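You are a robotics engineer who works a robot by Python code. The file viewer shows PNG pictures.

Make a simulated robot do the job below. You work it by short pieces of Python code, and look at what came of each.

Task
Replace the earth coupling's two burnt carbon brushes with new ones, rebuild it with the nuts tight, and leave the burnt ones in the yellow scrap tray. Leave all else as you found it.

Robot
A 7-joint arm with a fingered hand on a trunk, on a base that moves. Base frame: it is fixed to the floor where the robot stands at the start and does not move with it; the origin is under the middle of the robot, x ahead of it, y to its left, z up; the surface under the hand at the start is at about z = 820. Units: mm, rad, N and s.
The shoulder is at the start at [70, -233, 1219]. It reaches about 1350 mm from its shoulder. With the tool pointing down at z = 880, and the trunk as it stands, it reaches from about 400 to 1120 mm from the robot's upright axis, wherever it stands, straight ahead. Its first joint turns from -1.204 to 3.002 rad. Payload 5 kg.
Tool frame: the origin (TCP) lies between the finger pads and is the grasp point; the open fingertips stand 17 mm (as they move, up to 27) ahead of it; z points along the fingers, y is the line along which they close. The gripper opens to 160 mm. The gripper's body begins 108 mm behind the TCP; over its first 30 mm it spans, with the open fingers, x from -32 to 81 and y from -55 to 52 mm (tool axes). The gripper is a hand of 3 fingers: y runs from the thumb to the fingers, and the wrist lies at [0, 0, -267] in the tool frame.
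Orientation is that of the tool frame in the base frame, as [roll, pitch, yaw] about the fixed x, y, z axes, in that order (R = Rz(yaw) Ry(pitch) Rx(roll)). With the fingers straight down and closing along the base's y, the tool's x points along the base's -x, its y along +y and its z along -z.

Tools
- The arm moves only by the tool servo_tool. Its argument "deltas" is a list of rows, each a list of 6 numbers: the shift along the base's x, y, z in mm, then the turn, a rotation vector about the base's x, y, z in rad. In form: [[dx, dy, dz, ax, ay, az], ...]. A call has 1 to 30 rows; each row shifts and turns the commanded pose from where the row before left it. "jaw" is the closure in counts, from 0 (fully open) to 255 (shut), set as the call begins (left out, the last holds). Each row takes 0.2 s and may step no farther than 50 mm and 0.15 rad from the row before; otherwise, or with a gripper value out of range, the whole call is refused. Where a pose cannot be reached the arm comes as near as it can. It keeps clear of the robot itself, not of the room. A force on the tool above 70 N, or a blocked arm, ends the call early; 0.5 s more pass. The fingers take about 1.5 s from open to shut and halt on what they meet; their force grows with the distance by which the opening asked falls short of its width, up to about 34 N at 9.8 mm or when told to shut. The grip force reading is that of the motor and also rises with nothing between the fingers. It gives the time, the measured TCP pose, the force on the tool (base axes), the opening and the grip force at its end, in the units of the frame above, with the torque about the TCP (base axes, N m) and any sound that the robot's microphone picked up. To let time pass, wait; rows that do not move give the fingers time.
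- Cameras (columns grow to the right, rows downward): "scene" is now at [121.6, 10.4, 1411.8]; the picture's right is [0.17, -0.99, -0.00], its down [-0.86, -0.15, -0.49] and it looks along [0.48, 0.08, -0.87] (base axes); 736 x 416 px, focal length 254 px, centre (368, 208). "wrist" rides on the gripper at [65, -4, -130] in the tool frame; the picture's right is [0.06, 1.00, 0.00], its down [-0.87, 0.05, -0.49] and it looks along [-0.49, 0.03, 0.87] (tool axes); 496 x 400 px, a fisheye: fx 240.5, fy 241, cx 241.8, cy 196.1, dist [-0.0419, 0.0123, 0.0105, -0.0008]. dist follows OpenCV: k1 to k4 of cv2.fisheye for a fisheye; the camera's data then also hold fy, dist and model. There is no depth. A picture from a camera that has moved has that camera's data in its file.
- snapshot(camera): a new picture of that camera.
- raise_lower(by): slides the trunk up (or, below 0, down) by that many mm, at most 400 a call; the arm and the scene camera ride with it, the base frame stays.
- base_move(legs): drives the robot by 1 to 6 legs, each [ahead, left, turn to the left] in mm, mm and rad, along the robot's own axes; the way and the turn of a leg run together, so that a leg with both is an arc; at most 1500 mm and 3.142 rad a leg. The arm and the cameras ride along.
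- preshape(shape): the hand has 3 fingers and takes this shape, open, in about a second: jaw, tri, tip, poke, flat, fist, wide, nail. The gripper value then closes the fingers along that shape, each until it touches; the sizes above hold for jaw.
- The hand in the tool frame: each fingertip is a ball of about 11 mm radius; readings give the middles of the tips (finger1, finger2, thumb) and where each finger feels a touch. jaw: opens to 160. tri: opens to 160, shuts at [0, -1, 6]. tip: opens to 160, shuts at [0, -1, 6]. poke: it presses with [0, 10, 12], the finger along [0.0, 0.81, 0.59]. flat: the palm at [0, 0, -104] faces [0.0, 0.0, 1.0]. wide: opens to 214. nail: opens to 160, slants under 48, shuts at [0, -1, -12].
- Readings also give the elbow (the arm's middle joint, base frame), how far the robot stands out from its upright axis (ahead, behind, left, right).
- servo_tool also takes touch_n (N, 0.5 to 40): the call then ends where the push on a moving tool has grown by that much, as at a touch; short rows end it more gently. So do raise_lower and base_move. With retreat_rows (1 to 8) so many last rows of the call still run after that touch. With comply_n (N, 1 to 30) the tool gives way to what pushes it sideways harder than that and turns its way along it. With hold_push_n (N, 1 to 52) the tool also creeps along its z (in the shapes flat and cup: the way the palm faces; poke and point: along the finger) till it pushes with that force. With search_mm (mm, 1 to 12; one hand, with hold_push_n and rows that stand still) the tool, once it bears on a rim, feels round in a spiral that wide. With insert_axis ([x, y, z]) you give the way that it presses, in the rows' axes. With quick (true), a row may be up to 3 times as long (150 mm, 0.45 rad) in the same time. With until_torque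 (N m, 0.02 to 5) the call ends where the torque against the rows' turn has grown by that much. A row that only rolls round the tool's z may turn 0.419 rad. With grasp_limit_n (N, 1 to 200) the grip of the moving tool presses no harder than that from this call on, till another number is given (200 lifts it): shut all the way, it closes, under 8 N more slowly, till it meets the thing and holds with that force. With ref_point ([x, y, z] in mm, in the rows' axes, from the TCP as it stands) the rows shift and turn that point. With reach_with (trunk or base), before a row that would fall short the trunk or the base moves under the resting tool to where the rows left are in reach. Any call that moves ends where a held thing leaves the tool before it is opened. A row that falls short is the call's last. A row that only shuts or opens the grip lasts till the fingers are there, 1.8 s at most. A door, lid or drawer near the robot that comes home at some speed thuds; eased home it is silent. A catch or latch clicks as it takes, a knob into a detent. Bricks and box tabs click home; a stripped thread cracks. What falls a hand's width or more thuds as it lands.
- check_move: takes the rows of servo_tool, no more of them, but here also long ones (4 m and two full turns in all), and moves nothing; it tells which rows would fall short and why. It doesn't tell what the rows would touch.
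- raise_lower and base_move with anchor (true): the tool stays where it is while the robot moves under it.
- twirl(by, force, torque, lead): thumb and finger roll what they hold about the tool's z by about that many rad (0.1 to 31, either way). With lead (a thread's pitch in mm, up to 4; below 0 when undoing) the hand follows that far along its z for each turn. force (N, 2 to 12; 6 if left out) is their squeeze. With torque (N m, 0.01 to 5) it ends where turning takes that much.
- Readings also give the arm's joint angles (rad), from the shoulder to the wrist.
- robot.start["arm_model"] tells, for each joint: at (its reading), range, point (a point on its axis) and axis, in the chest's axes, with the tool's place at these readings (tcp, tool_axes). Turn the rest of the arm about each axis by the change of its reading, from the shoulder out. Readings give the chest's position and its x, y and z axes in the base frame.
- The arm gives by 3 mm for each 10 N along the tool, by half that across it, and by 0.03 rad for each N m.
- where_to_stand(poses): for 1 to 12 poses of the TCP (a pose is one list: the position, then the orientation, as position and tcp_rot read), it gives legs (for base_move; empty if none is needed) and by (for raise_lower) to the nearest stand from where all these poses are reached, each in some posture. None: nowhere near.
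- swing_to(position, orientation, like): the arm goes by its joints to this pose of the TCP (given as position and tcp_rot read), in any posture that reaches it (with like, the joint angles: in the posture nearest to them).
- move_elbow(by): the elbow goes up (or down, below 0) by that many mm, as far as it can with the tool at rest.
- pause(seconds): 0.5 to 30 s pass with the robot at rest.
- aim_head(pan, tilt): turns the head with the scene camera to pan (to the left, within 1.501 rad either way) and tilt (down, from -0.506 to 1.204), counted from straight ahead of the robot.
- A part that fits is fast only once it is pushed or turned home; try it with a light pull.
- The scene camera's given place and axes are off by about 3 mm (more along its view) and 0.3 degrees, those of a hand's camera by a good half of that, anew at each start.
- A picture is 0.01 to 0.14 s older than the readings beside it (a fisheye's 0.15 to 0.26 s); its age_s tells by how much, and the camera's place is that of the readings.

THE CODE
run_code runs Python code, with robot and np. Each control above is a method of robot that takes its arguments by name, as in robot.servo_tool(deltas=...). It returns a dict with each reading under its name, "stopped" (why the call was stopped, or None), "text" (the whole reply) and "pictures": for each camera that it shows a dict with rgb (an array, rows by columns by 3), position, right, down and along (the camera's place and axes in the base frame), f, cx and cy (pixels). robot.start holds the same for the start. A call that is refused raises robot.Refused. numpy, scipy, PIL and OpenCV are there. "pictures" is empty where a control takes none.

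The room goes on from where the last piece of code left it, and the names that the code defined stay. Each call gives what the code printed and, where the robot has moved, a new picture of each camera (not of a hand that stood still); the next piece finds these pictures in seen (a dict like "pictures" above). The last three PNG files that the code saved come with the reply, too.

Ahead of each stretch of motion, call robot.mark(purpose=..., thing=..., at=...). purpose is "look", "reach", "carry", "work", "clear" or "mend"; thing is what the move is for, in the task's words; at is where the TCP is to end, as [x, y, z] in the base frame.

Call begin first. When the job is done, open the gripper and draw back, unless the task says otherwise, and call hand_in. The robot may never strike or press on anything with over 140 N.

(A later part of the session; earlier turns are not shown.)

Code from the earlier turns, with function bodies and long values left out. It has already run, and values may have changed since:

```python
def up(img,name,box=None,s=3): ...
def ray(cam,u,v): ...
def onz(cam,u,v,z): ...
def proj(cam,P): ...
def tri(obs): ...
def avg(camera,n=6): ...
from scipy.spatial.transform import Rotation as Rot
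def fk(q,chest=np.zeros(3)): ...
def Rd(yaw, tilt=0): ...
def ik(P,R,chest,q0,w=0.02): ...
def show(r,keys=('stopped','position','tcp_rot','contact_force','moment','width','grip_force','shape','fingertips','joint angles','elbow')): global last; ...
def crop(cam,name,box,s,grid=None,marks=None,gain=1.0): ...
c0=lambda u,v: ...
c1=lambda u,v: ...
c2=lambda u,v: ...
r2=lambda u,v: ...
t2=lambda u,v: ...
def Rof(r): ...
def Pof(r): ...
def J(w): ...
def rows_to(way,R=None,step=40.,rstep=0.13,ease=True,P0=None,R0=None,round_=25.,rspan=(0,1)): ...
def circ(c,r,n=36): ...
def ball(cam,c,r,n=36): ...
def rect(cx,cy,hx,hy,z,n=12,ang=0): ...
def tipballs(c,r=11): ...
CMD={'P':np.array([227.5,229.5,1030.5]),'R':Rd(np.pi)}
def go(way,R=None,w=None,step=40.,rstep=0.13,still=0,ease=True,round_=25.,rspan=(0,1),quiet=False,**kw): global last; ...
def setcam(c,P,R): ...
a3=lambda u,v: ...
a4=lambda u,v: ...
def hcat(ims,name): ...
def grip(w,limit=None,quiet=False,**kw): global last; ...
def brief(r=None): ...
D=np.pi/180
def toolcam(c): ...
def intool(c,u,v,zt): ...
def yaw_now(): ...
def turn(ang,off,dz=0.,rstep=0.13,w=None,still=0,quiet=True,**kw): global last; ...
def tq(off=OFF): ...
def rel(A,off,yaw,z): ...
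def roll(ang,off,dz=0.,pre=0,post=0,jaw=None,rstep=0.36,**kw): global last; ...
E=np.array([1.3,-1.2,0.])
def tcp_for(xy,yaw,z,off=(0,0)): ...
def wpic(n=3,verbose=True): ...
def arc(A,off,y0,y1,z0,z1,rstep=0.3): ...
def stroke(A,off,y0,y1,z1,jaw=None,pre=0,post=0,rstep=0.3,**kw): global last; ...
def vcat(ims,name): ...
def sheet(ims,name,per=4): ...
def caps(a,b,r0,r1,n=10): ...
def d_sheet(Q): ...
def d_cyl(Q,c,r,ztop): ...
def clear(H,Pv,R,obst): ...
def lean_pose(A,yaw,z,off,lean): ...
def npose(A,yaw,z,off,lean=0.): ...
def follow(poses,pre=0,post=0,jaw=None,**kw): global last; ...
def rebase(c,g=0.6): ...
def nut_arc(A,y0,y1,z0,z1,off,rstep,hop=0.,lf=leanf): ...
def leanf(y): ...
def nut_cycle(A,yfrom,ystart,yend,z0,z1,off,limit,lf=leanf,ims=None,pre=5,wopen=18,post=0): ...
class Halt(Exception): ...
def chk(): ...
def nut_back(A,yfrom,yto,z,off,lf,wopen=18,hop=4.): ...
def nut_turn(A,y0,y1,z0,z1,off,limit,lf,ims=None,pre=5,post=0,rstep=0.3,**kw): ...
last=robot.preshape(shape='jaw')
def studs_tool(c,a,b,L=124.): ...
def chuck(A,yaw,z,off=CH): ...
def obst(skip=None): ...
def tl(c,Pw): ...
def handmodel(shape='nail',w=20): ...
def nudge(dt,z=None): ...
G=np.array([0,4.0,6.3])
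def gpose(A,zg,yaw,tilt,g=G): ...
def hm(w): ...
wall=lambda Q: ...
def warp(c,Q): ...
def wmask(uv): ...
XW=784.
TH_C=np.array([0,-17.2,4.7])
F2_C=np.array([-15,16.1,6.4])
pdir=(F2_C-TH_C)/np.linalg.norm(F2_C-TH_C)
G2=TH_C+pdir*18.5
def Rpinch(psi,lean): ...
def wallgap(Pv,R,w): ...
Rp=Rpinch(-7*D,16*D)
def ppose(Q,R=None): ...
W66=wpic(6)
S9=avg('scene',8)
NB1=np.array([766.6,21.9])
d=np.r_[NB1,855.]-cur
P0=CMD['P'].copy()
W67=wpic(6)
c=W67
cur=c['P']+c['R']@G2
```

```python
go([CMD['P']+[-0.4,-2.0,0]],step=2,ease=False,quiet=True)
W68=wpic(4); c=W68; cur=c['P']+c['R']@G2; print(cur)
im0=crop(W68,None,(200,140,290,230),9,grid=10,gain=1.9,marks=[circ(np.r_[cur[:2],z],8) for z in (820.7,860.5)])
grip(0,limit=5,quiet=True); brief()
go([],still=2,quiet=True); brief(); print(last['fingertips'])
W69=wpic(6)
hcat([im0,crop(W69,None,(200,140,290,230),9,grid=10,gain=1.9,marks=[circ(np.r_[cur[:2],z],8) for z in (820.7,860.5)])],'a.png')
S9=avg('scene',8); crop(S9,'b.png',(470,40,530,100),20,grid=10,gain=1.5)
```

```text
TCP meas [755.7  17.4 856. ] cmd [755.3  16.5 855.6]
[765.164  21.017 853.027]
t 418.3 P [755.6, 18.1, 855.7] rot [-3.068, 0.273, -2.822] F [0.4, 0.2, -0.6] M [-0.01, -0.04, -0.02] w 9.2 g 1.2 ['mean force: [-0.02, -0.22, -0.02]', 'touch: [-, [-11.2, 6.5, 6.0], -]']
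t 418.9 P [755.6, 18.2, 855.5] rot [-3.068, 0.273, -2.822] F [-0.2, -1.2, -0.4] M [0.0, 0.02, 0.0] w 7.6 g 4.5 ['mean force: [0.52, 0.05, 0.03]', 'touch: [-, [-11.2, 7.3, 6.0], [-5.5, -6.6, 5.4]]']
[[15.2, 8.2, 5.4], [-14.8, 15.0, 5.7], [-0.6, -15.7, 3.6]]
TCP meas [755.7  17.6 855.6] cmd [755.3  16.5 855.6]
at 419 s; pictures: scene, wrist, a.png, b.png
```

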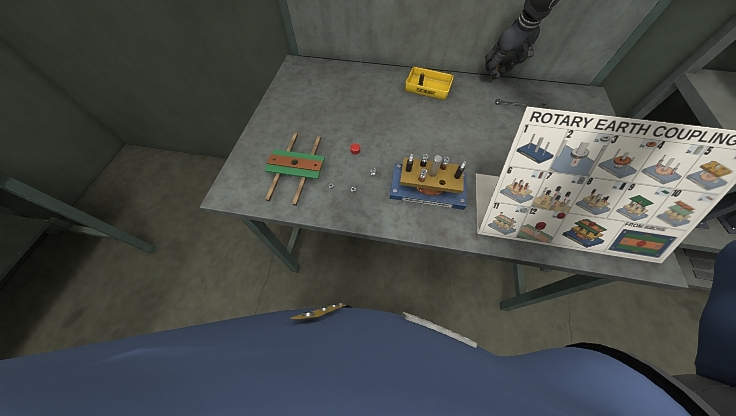

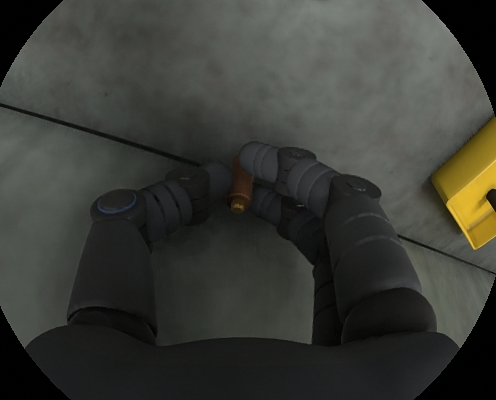

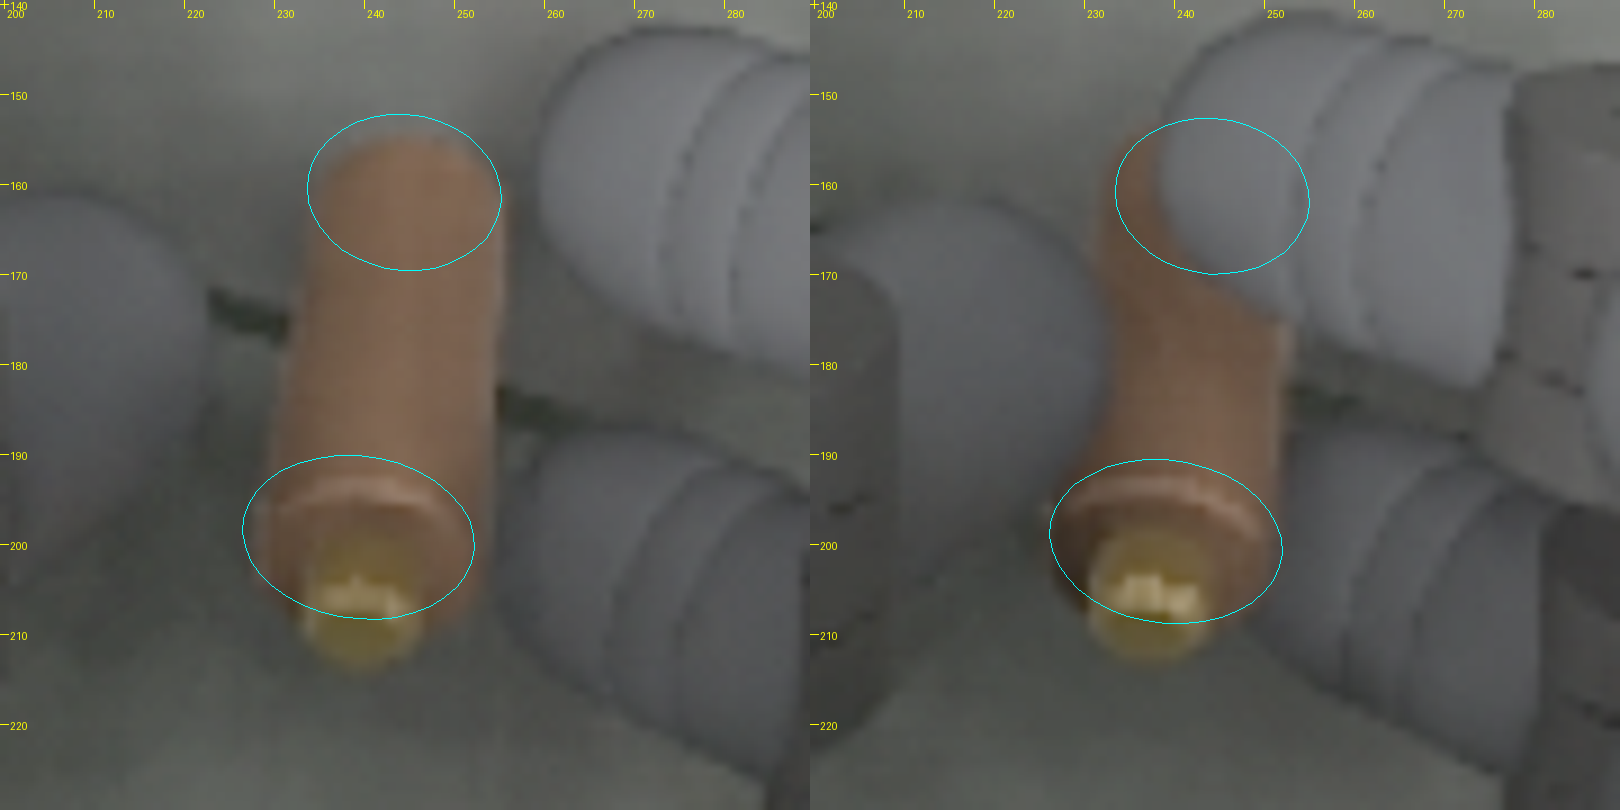

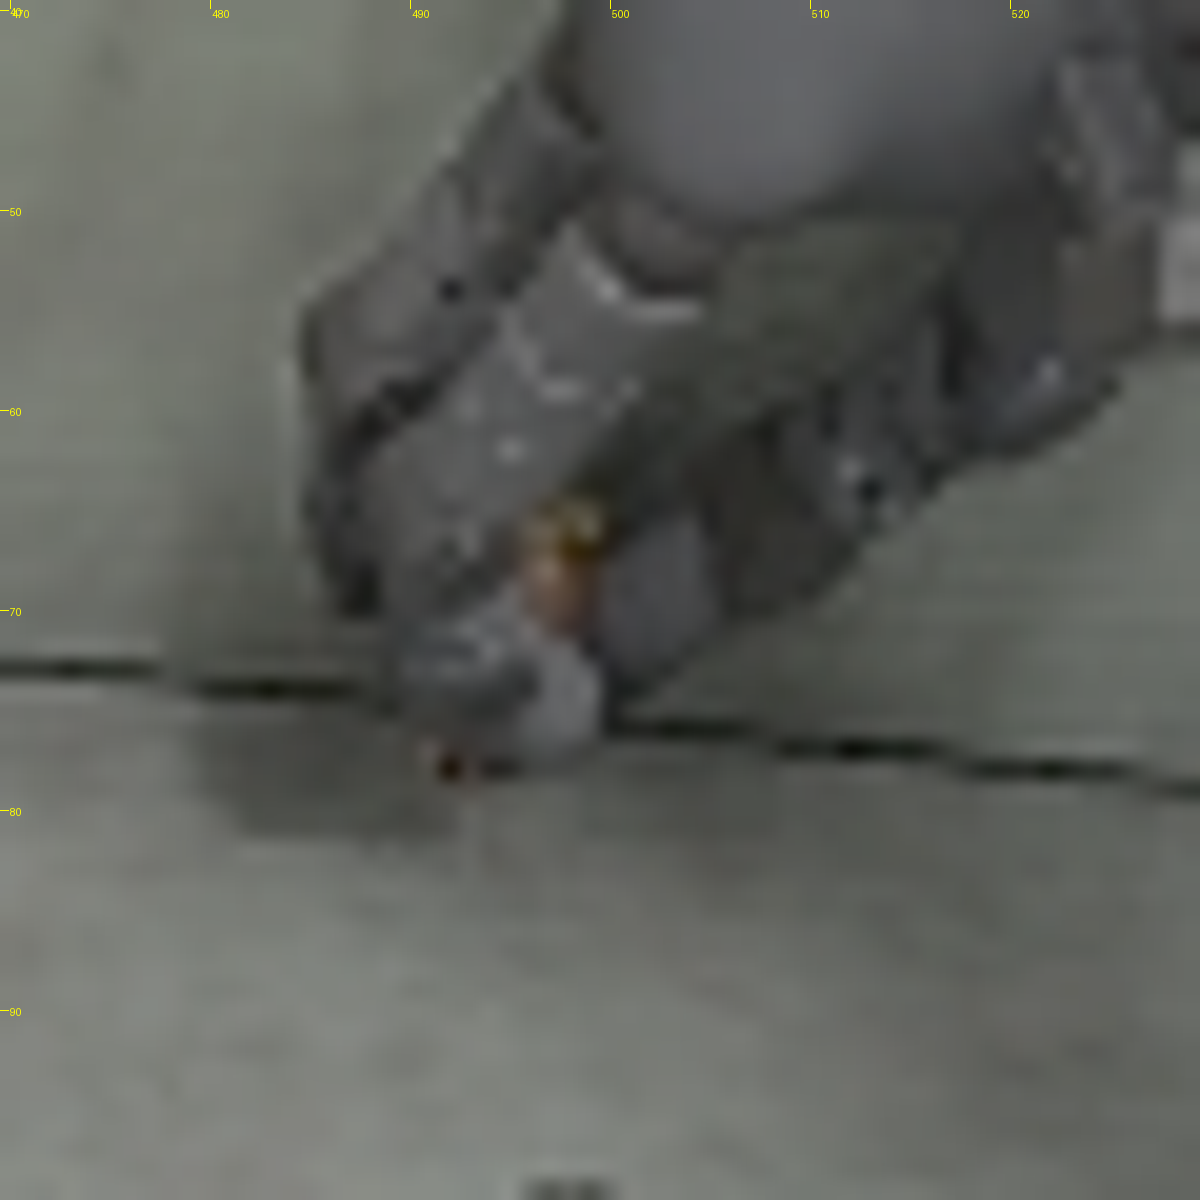

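```python
P0=CMD['P'].copy()
robot.mark(purpose='mend',thing='first new brush, drawn away from the back panel',at=[float(P0[0]-55),float(P0[1]),float(P0[2])])
go([P0+[-2,0,9],P0+[-55,0,9],P0+[-55,0,5]],step=14,round_=6,quiet=True); brief(); chk()
go([P0+[-55,0,-4]],step=1.2,ease=False,touch_n=1.2,quiet=True); brief()
W70=wpic(6); c=W70; cur=c['P']+c['R']@G2; print(cur)
hcat([crop(W,None,(200,140,290,230),9,grid=10,gain=1.9) for W in (W69,W70)],'a.png')
```

```text
t 420.7 P [701.3, 17.5, 862.8] rot [-3.068, 0.275, -2.822] F [0.5, -0.7, -0.9] M [0.02, -0.03, 0.03] w 8.1 g 5.4 ['touch: [-, [-11.7, 6.5, 6.2], [-5.3, -7.1, 4.3]]']
t 422.9 P [701.1, 17.0, 854.6] rot [-3.068, 0.273, -2.822] F [-0.2, 0.3, -0.1] M [0.0, -0.01, 0.03] w 8.2 g 5.1 ['touch: [-, [-11.9, 7.4, 5.9], [-4.5, -7.7, 5.3]]', "stopped in row 8: the force on the tool changed by as much as was asked; the commanded pose now lies on the row's line, as far along as the tool got"]
TCP meas [701.6  16.6 854. ] cmd [701.1  17.  854.6]
[711.074  20.153 851.019]
at 423 s; pictures: scene, wrist, a.png
```

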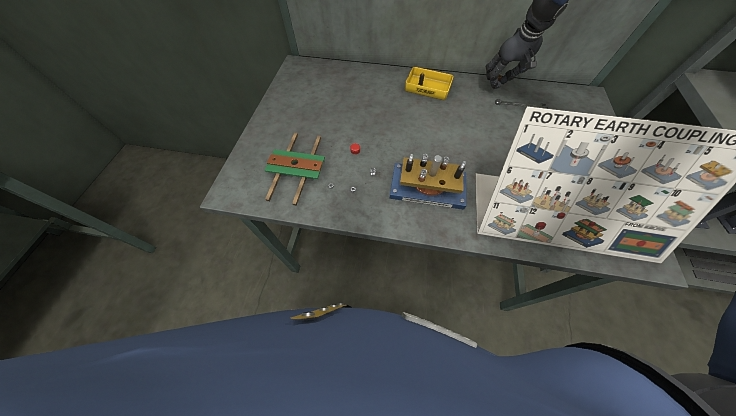

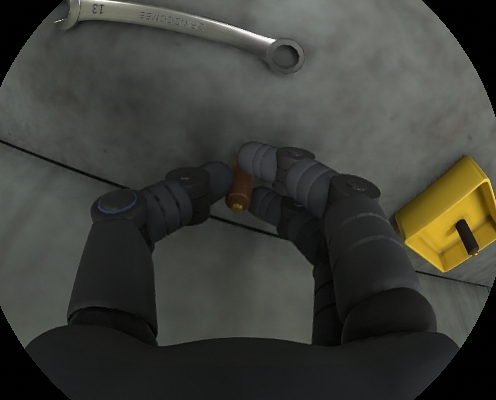

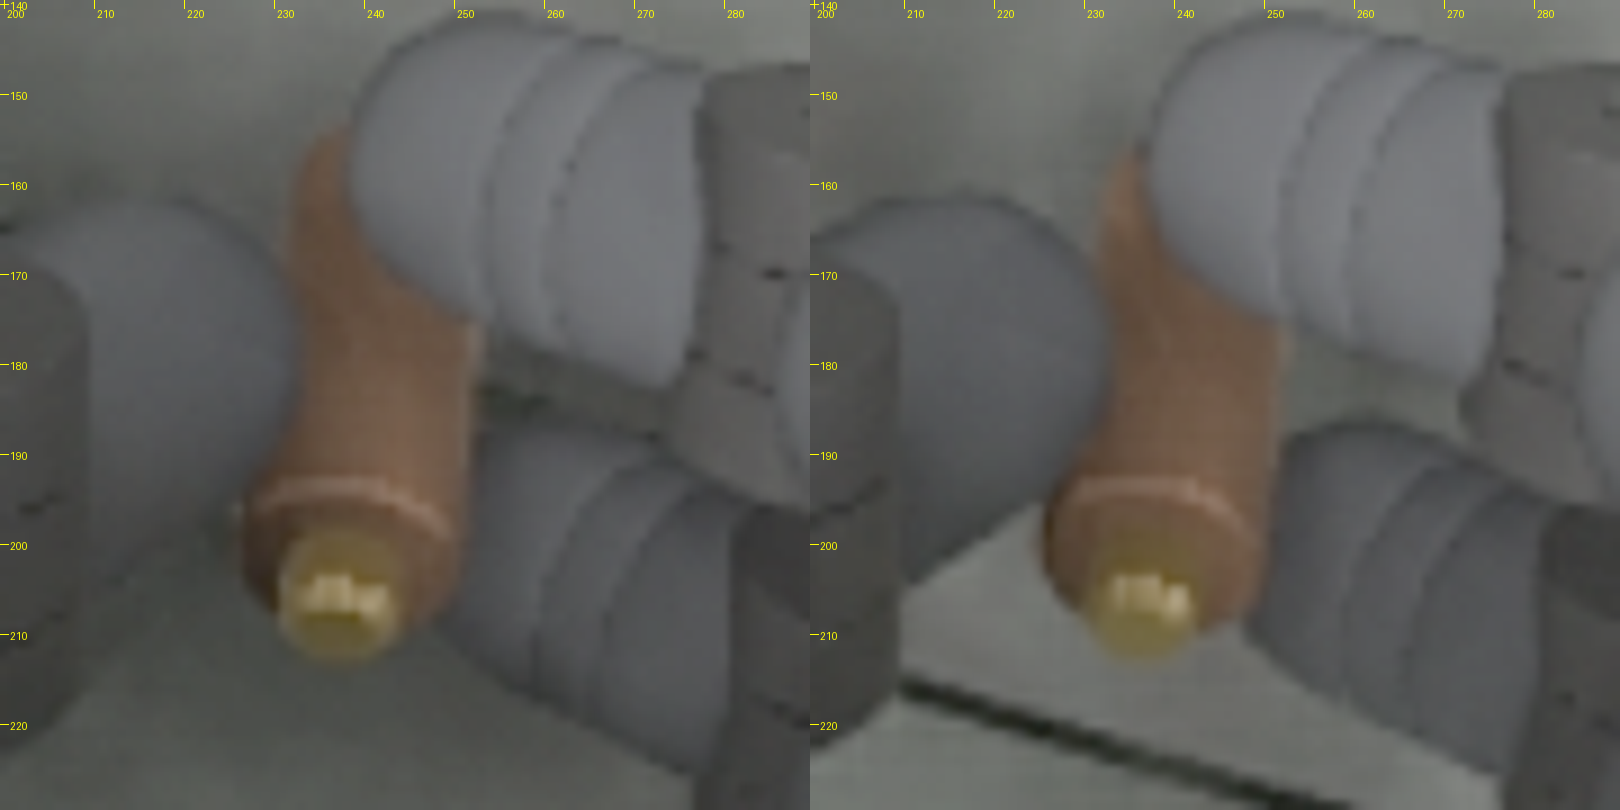

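```python
CMD['P']=np.array([P0[0]-55,P0[1],853.5])
grip(26,quiet=True); brief()
W71=wpic(6); c=W71
crop(W71,'a.png',(200,140,290,230),9,grid=10,gain=1.9,marks=[circ(np.r_[cur[:2],z],8) for z in (820.7,860.5)])
```

```text
t 424.4 P [701.1, 17.0, 854.7] rot [-3.068, 0.273, -2.822] F [-0.4, 0.2, -0.1] M [0.0, -0.02, 0.01] w 26.5 g 0.0 ['mean force: [-0.01, -0.07, 0.01]']
TCP meas [701.7  16.6 854.1] cmd [700.3  16.5 853.5]
at 424 s; pictures: scene, wrist, a.png
```

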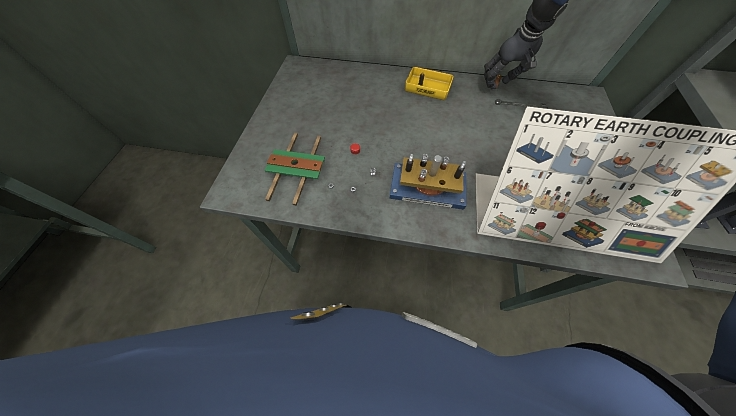

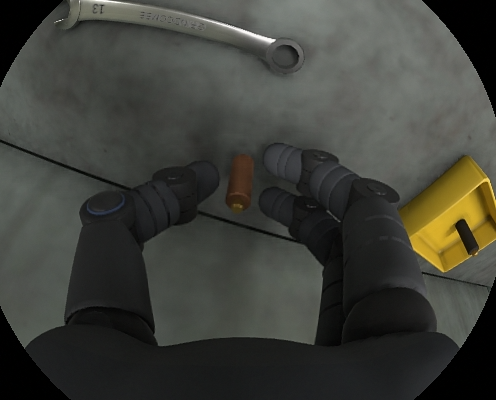

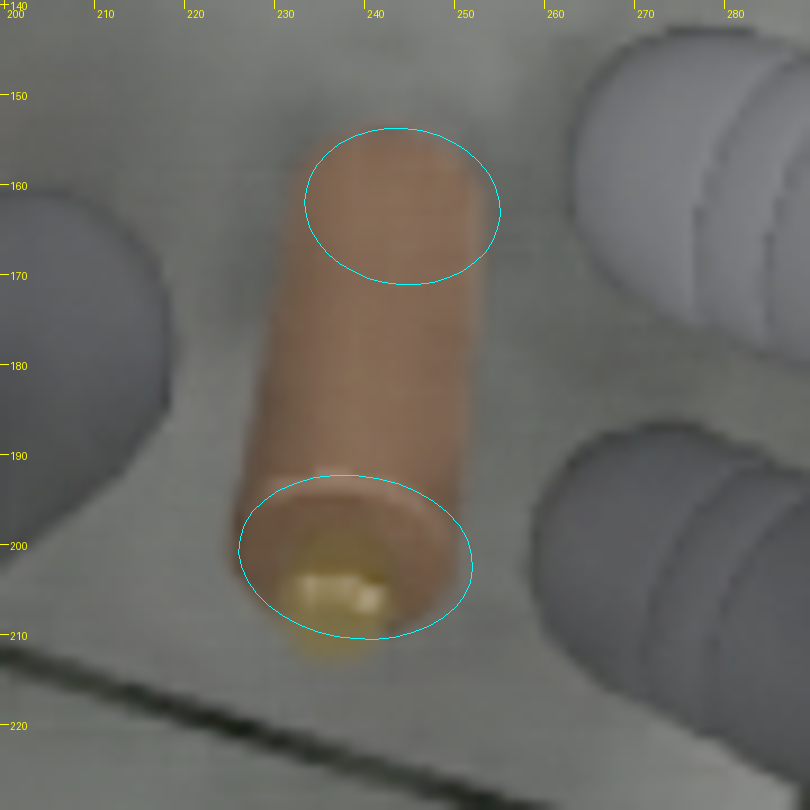

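```python
NB1=np.array([711.1,19.2])
Pg,Rg=gpose(NB1,855.8,200*D,0,np.array([0,3.5,6.3]))
robot.mark(purpose='reach',thing='first new brush',at=[float(x) for x in Pg])
go([Pg+[-0.8,-0.5,0]],R=Rg,step=3,rstep=0.06,quiet=True); brief(); chk()
W72=wpic(6); c=W72; cur=c['P']+c['R']@G; print(cur)
crop(W72,'a.png',(200,130,290,220),10,grid=10,gain=1.9,marks=[circ(np.r_[cur[:2],z],8) for z in (820.7,860.5)])
```

```text
t 426.3 P [711.1, 13.6, 862.8] rot [3.141, 0.003, -2.788] F [-0.4, -1.2, -0.8] M [0.0, 0.0, 0.01] w 26.5 g 0.1 []
TCP meas [711.7  13.5 862.4] cmd [710.7  13.8 862.1]
[711.131  18.864 856.098]
at 426 s; pictures: scene, wrist, a.png
```

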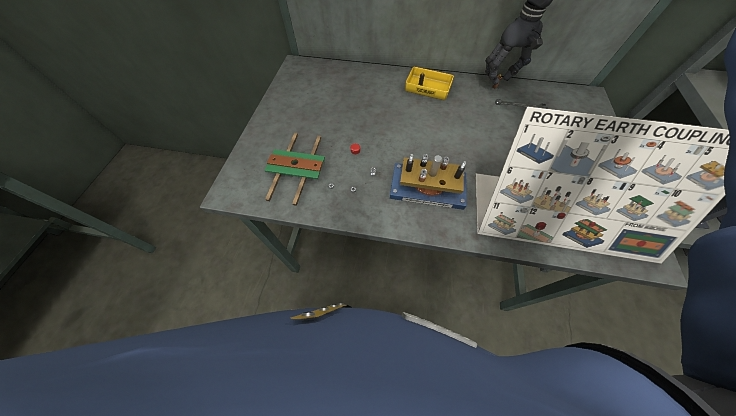

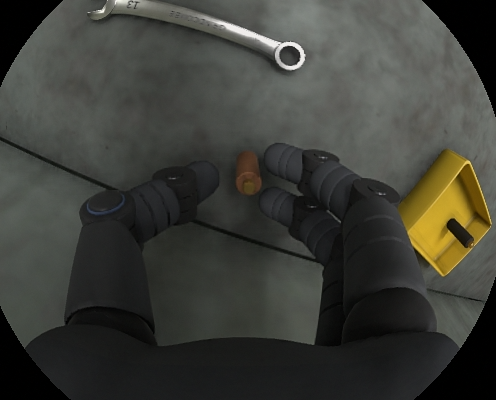

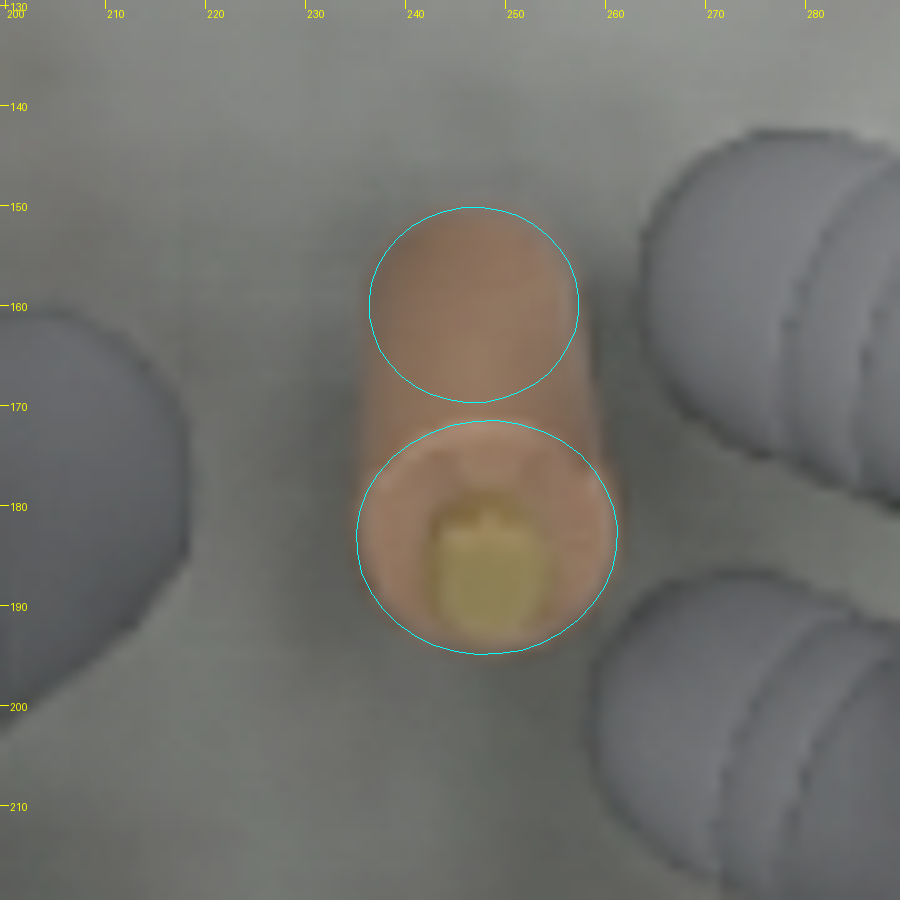

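```python
grip(0,limit=6,quiet=True); brief()
go([],still=3,quiet=True); brief(); print(last['fingertips'])
W73=wpic(6); c=W73
crop(W73,'a.png',(200,130,290,220),10,grid=10,gain=1.9,marks=[circ(np.r_[cur[:2],z],8) for z in (820.7,860.5)])
```

```text
t 427.8 P [711.2, 14.0, 862.5] rot [-3.141, 0.002, -2.788] F [-0.2, 0.3, 0.1] M [-0.01, -0.04, -0.03] w 4.8 g 4.6 ['mean force: [-0.04, -0.02, 0.16]', 'touch: [[7.1, 5.8, 5.2], [-7.4, 5.4, 5.5], [-0.5, -4.0, 4.8]]']
t 428.5 P [711.1, 14.1, 862.7] rot [-3.141, 0.002, -2.788] F [1.6, 0.2, 0.3] M [0.0, -0.03, 0.04] w 4.0 g 4.7 ['mean force: [-0.31, 0.14, 0.08]', 'touch: [[6.6, 6.2, 6.3], [-7.8, 6.4, 6.3], [-0.1, -4.2, 5.4]]']
[[15.2, 10.1, 6.0], [-14.9, 11.0, 5.5], [-0.5, -13.5, 4.0]]
TCP meas [712.   14.5 863.1] cmd [710.7  13.8 862.1]
at 429 s; pictures: scene, wrist, a.png
```

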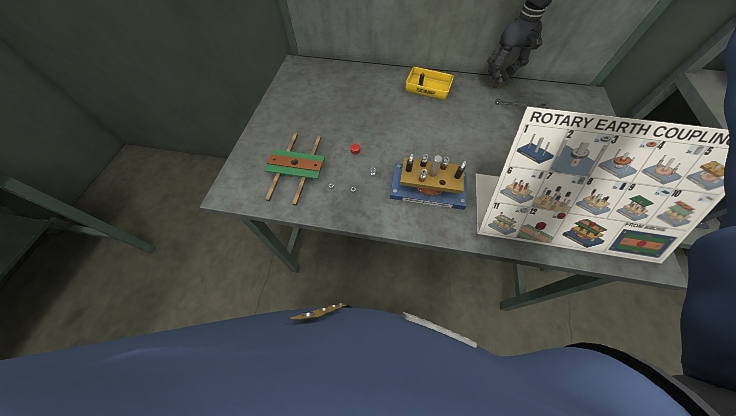

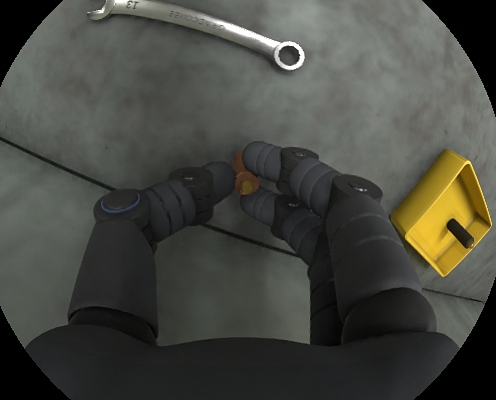

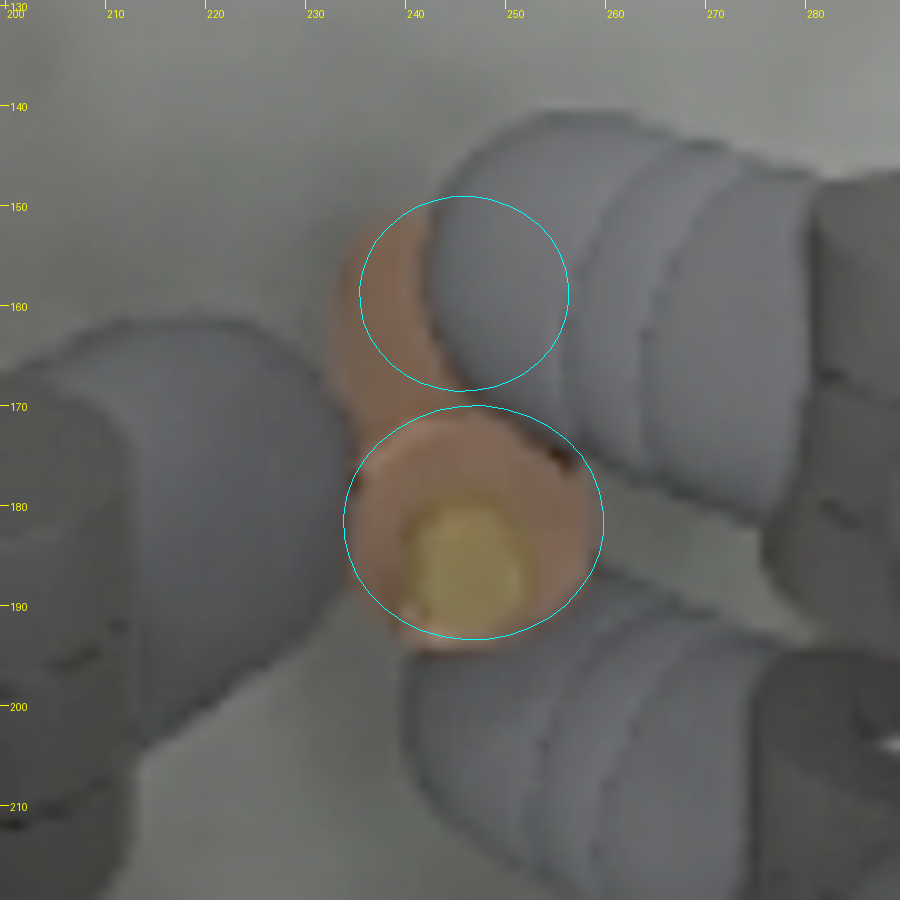

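```python
P0=CMD['P'].copy()
robot.mark(purpose='carry',thing='first new brush',at=[211.,201.5,908.])
way=[[P0[0],P0[1],905],[560,150,1005],[400,215,1012],[210.3,201.5,1012],[210.3,201.5,945]]
Rt=Rd(243*D)
rows=rows_to(way,Rt,40.,0.13,True,P0=CMD['P'],R0=CMD['R'],round_=25.,rspan=(0.1,0.75))
print(len(rows),robot.check_move(deltas=rows)['text'][:100])
go(way,R=Rt,step=40,round_=25,rspan=(0.1,0.75),quiet=True); brief(); chk()
W74=wpic(8); c=W74
crop(W74,'a.png',(200,120,290,210),14,grid=5,gain=1.5)
crop(W74,'b.png',(120,60,330,270),7,grid=10,gain=1.3)
S9=avg('scene',8); crop(S9,'c.png',(415,140,475,200),20,grid=5,gain=1.5)
```

```text
19 every row is in reach
fingertips at the last pose, as now bent (base frame): [[196.0, 194.0, 940.0],
t 433.4 P [213.1, 200.3, 945.6] rot [-3.138, -0.003, -2.042] F [0.3, 0.8, -0.4] M [0.02, 0.04, 0.01] w 2.5 g 3.8 ['touch: [[6.7, 6.4, 5.5], [-7.5, 7.6, 5.7], [0.2, -4.3, 5.0]]']
TCP meas [213.2 199.9 946.1] cmd [210.3 201.5 945. ]
at 433 s; pictures: scene, wrist, a.png, b.png, c.png
```

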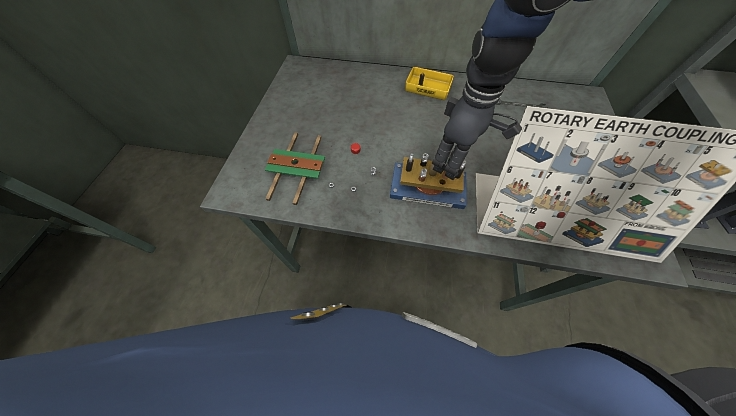

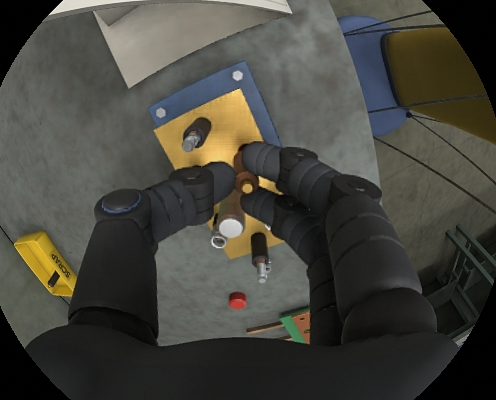

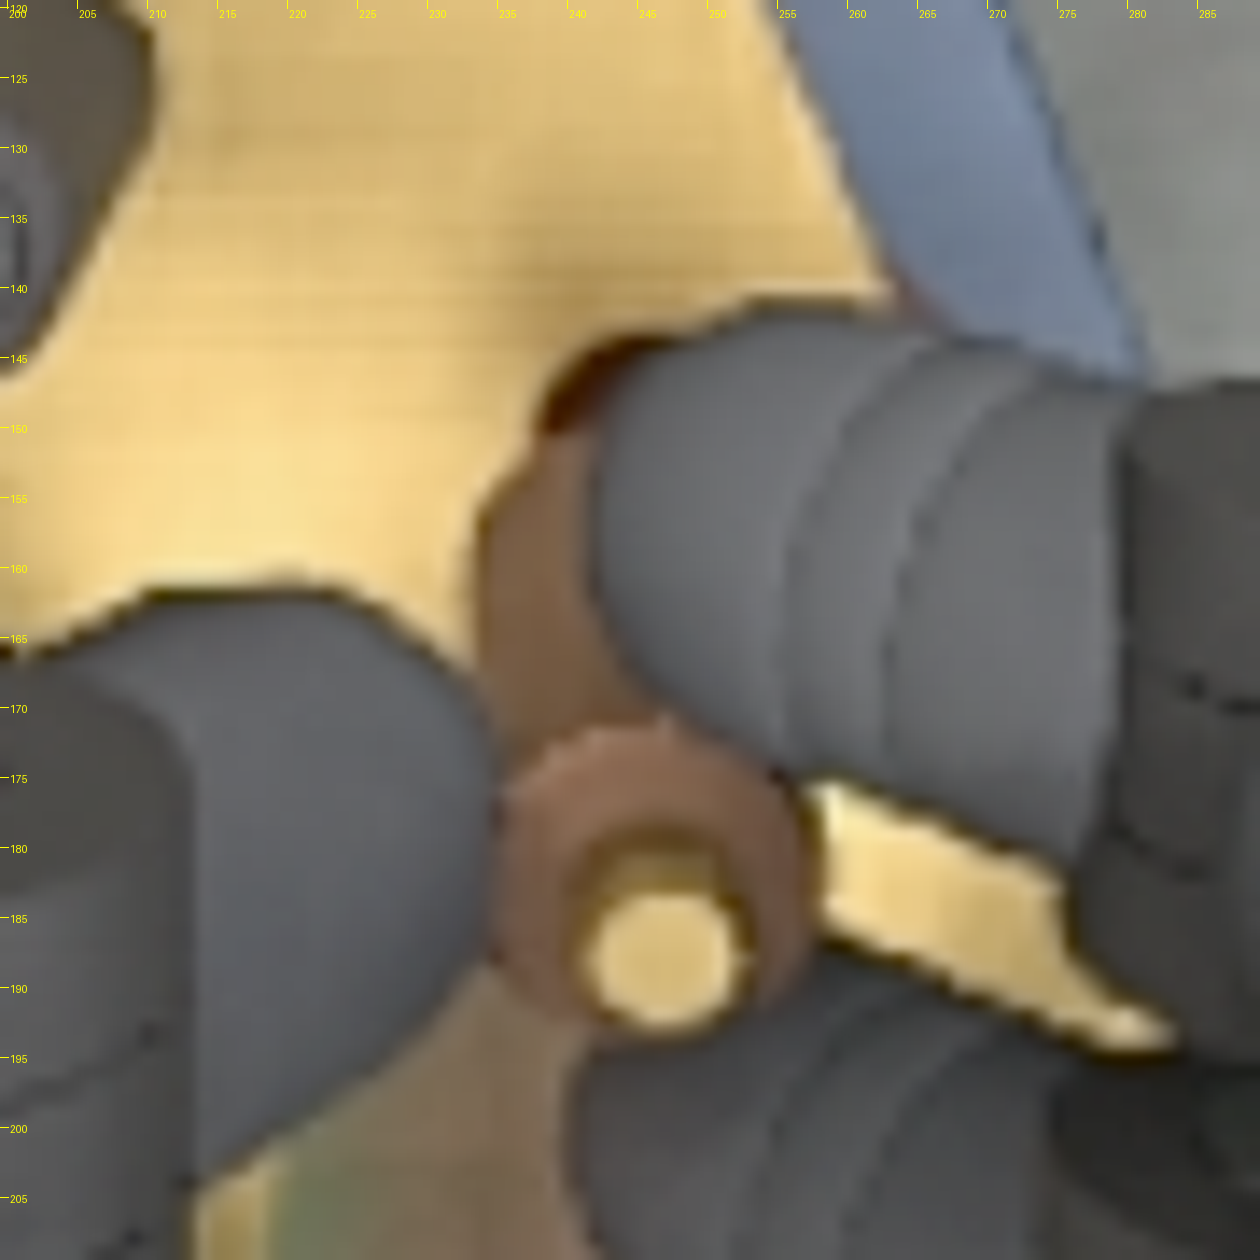

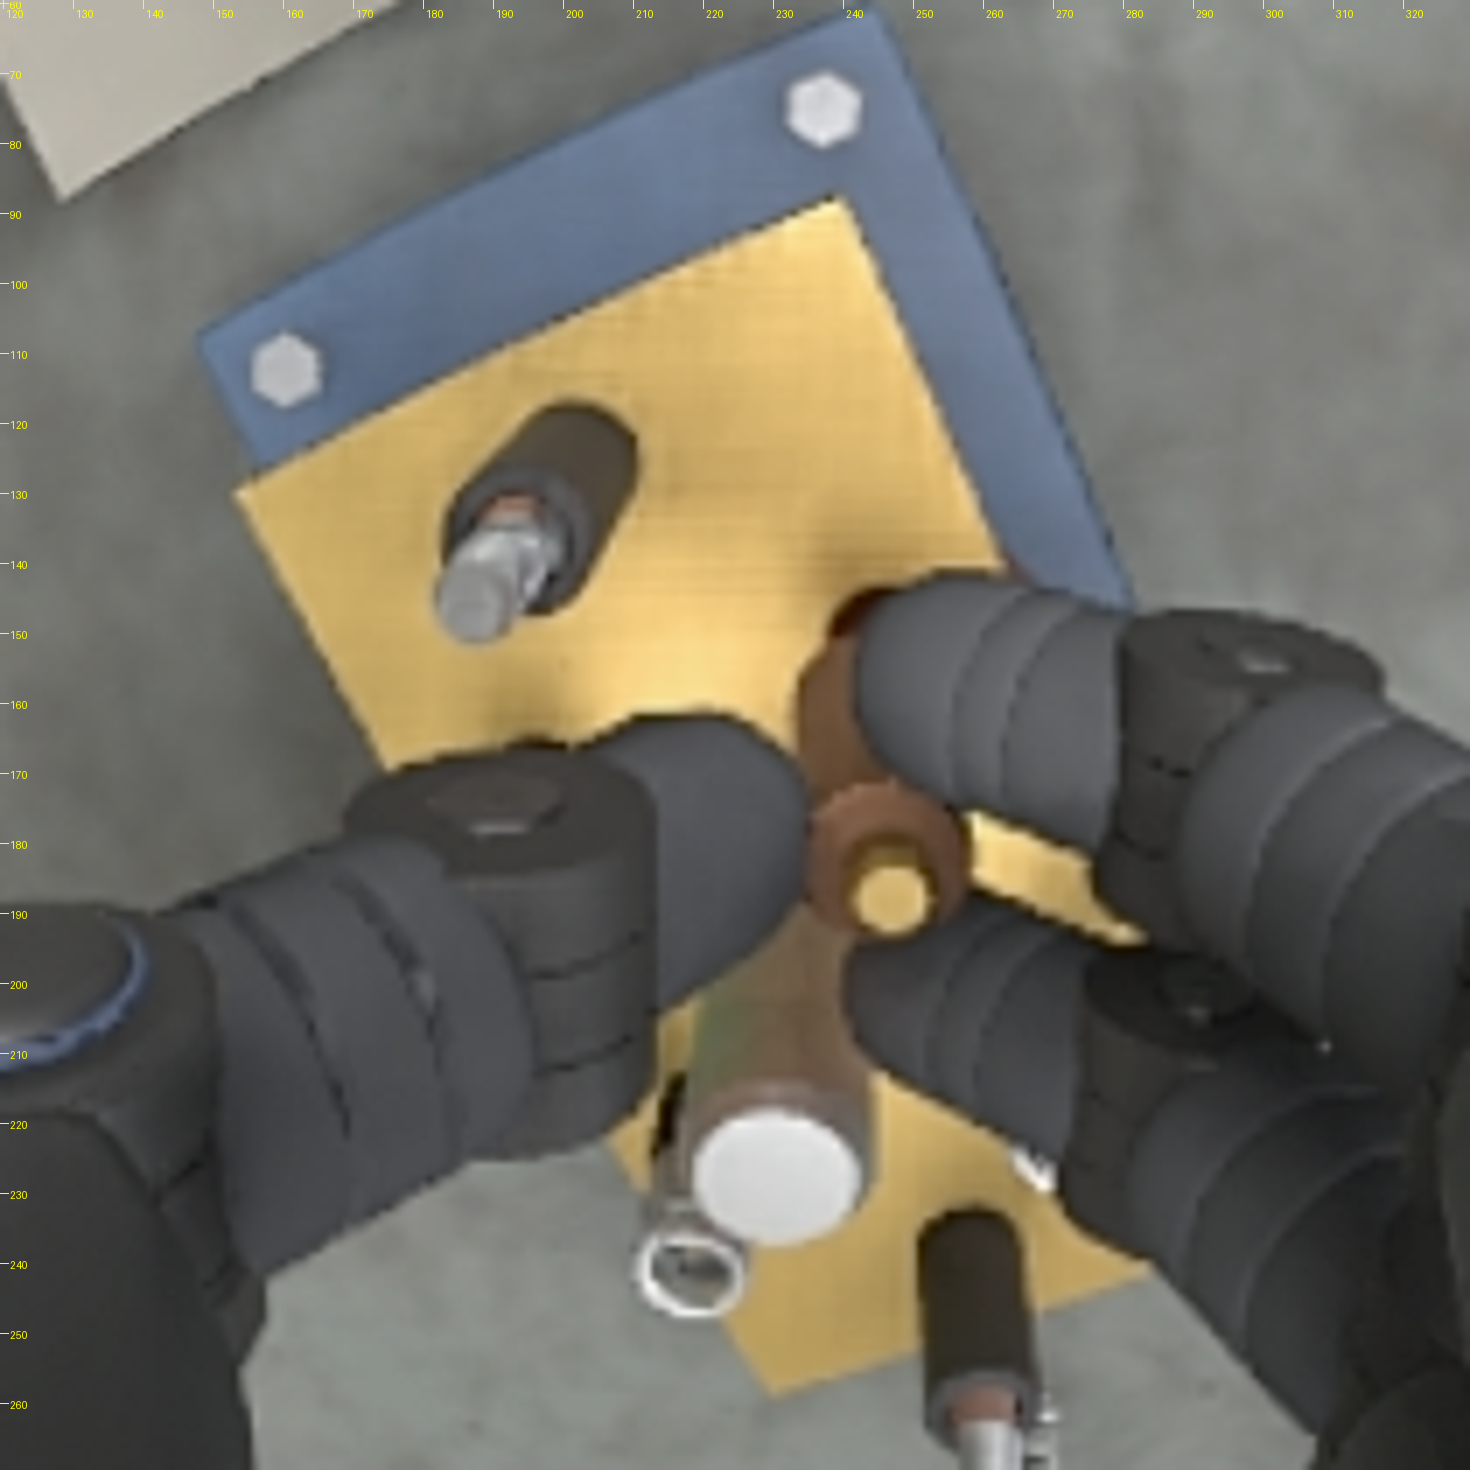

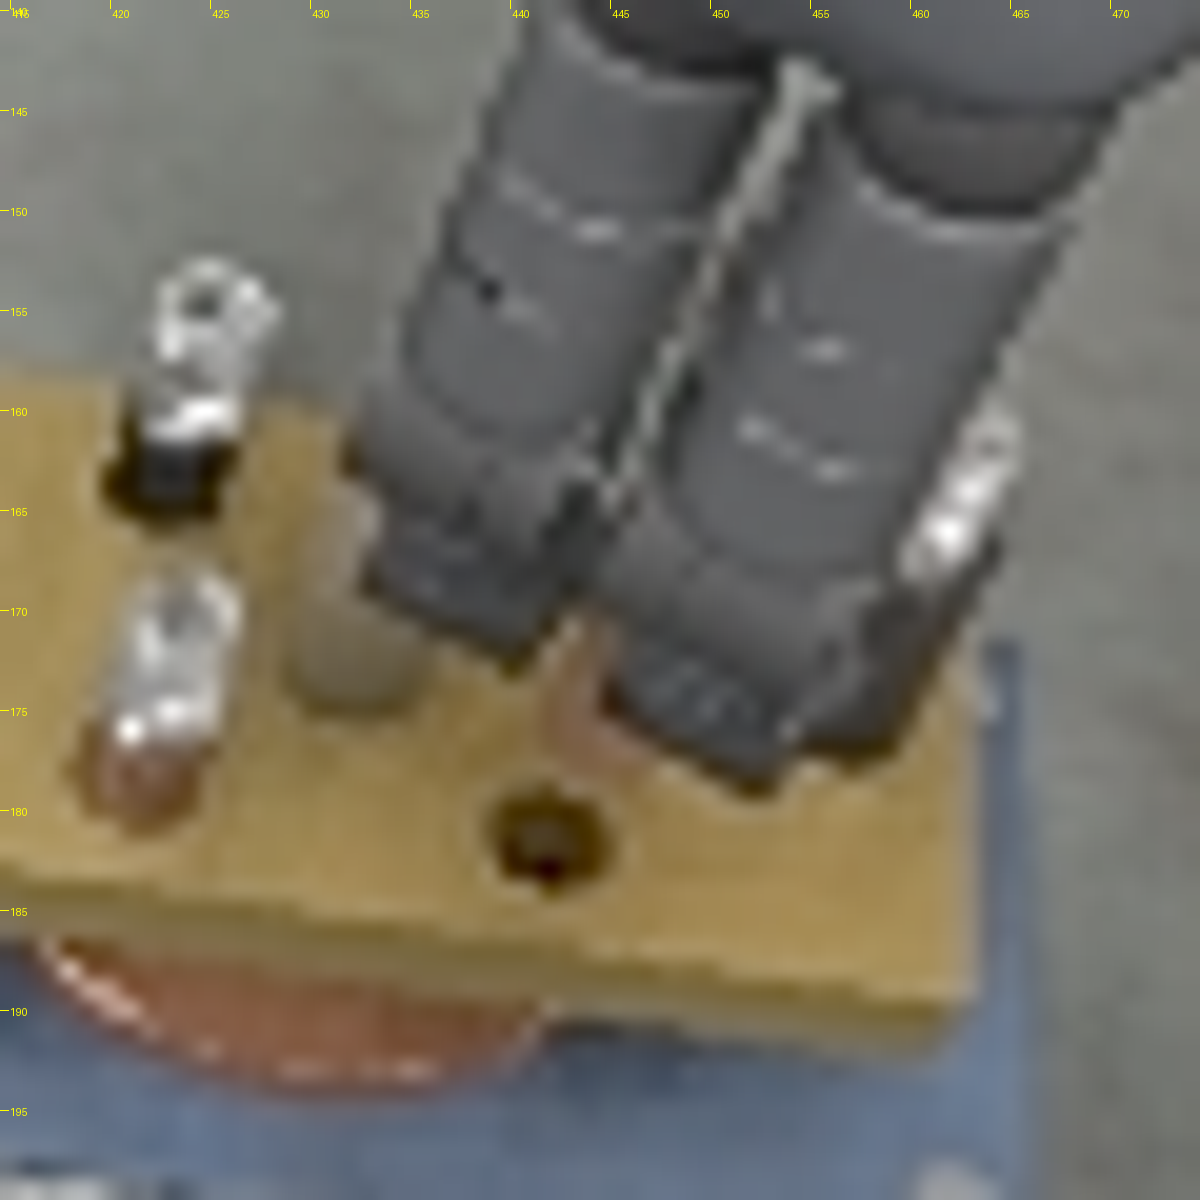

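```python
c=W74
k1=onz(c,239.6,87.3,885);k2=onz(c,152.7,129.8,885);k3=onz(c,229.8,258.7,885)
print(k1,k2,k3,np.linalg.norm(k1-k2),np.linalg.norm(k3-k2))
hole=k1+[15.9,51.8,0]; print('hole',hole,tl(c,hole))
top=intool(c,246,182.8,2.0); print('top',top)
def tcirc(c,p,r): return c['P']+circ(p,r)@c['R'].T
foot=np.array([0,1.6,42.])
crop(c,'a.png',(220,130,275,205),18,grid=5,gain=1.5,marks=[circ(hole,8.3),tcirc(c,top,7.8),tcirc(c,foot,7.8)])
```

```text
[192.837 150.988 885.   ] [273.618 151.081 885.   ] [272.961 307.239 885.   ] 80.7814224774147 156.1589320440403
hole [208.737 202.788 885.   ] [ 0.6  4.3 61.1]
top [0.343 2.627 2.   ]
at 433 s; pictures: a.png
```

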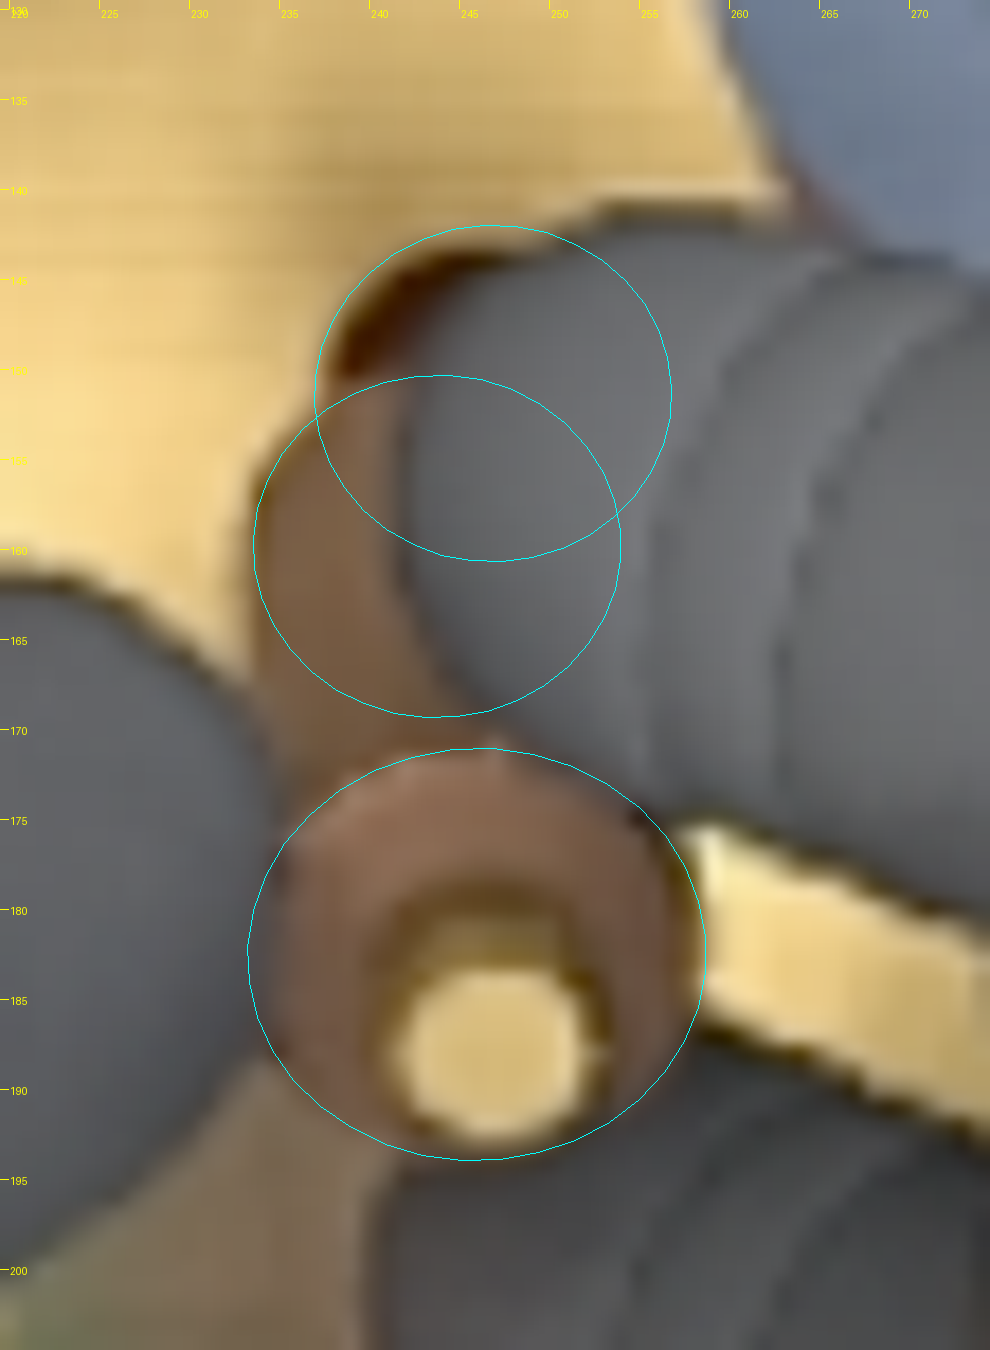

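```python
def upright(Rcur,a):
    v=Rcur@(np.array(a)/np.linalg.norm(a)); ax=np.cross(v,[0,0,-1.]); s=np.linalg.norm(ax)
    return Rot.from_rotvec(ax/s*np.arcsin(s)).as_matrix()
foot=np.array([0,1.45,42.]); a=foot-top
dR=upright(c['R'],a); Rn=dR@CMD['R']
hole=c['P']+c['R']@np.array([0.1,4.5,61.1])
fw=c['P']+c['R']@foot
d=np.r_[hole[:2],888.5]-fw
Pn=CMD['P']+CMD['R']@foot+d-Rn@foot
print(d,Pn,Rot.from_matrix(dR).as_rotvec())
go([Pn],R=Rn,step=4,quiet=True,touch_n=3); brief(); chk()
W75=wpic(8); c=W75
crop(W75,'b.png',(120,60,330,270),7,grid=10,gain=1.3)
crop(c,'a.png',(220,130,275,205),18,grid=5,gain=1.5,marks=[tcirc(c,foot,7.8),circ(np.r_[(c['P']+c['R']@foot)[:2],885],8)])
```

```text
[ -2.718   1.209 -15.634] [208.945 202.285 929.293] [0.01  0.032 0.   ]
t 435.0 P [210.6, 202.9, 930.7] rot [3.111, -0.006, -2.04] F [0.2, -0.1, -0.5] M [-0.02, 0.0, -0.01] w 2.5 g 4.0 ['touch: [[7.0, 6.2, 6.9], [-7.8, 6.8, 5.6], [0.5, -3.9, 4.8]]']
TCP meas [210.  202.8 929.5] cmd [208.9 202.3 929.3]
at 435 s; pictures: scene, wrist, b.png, a.png
```

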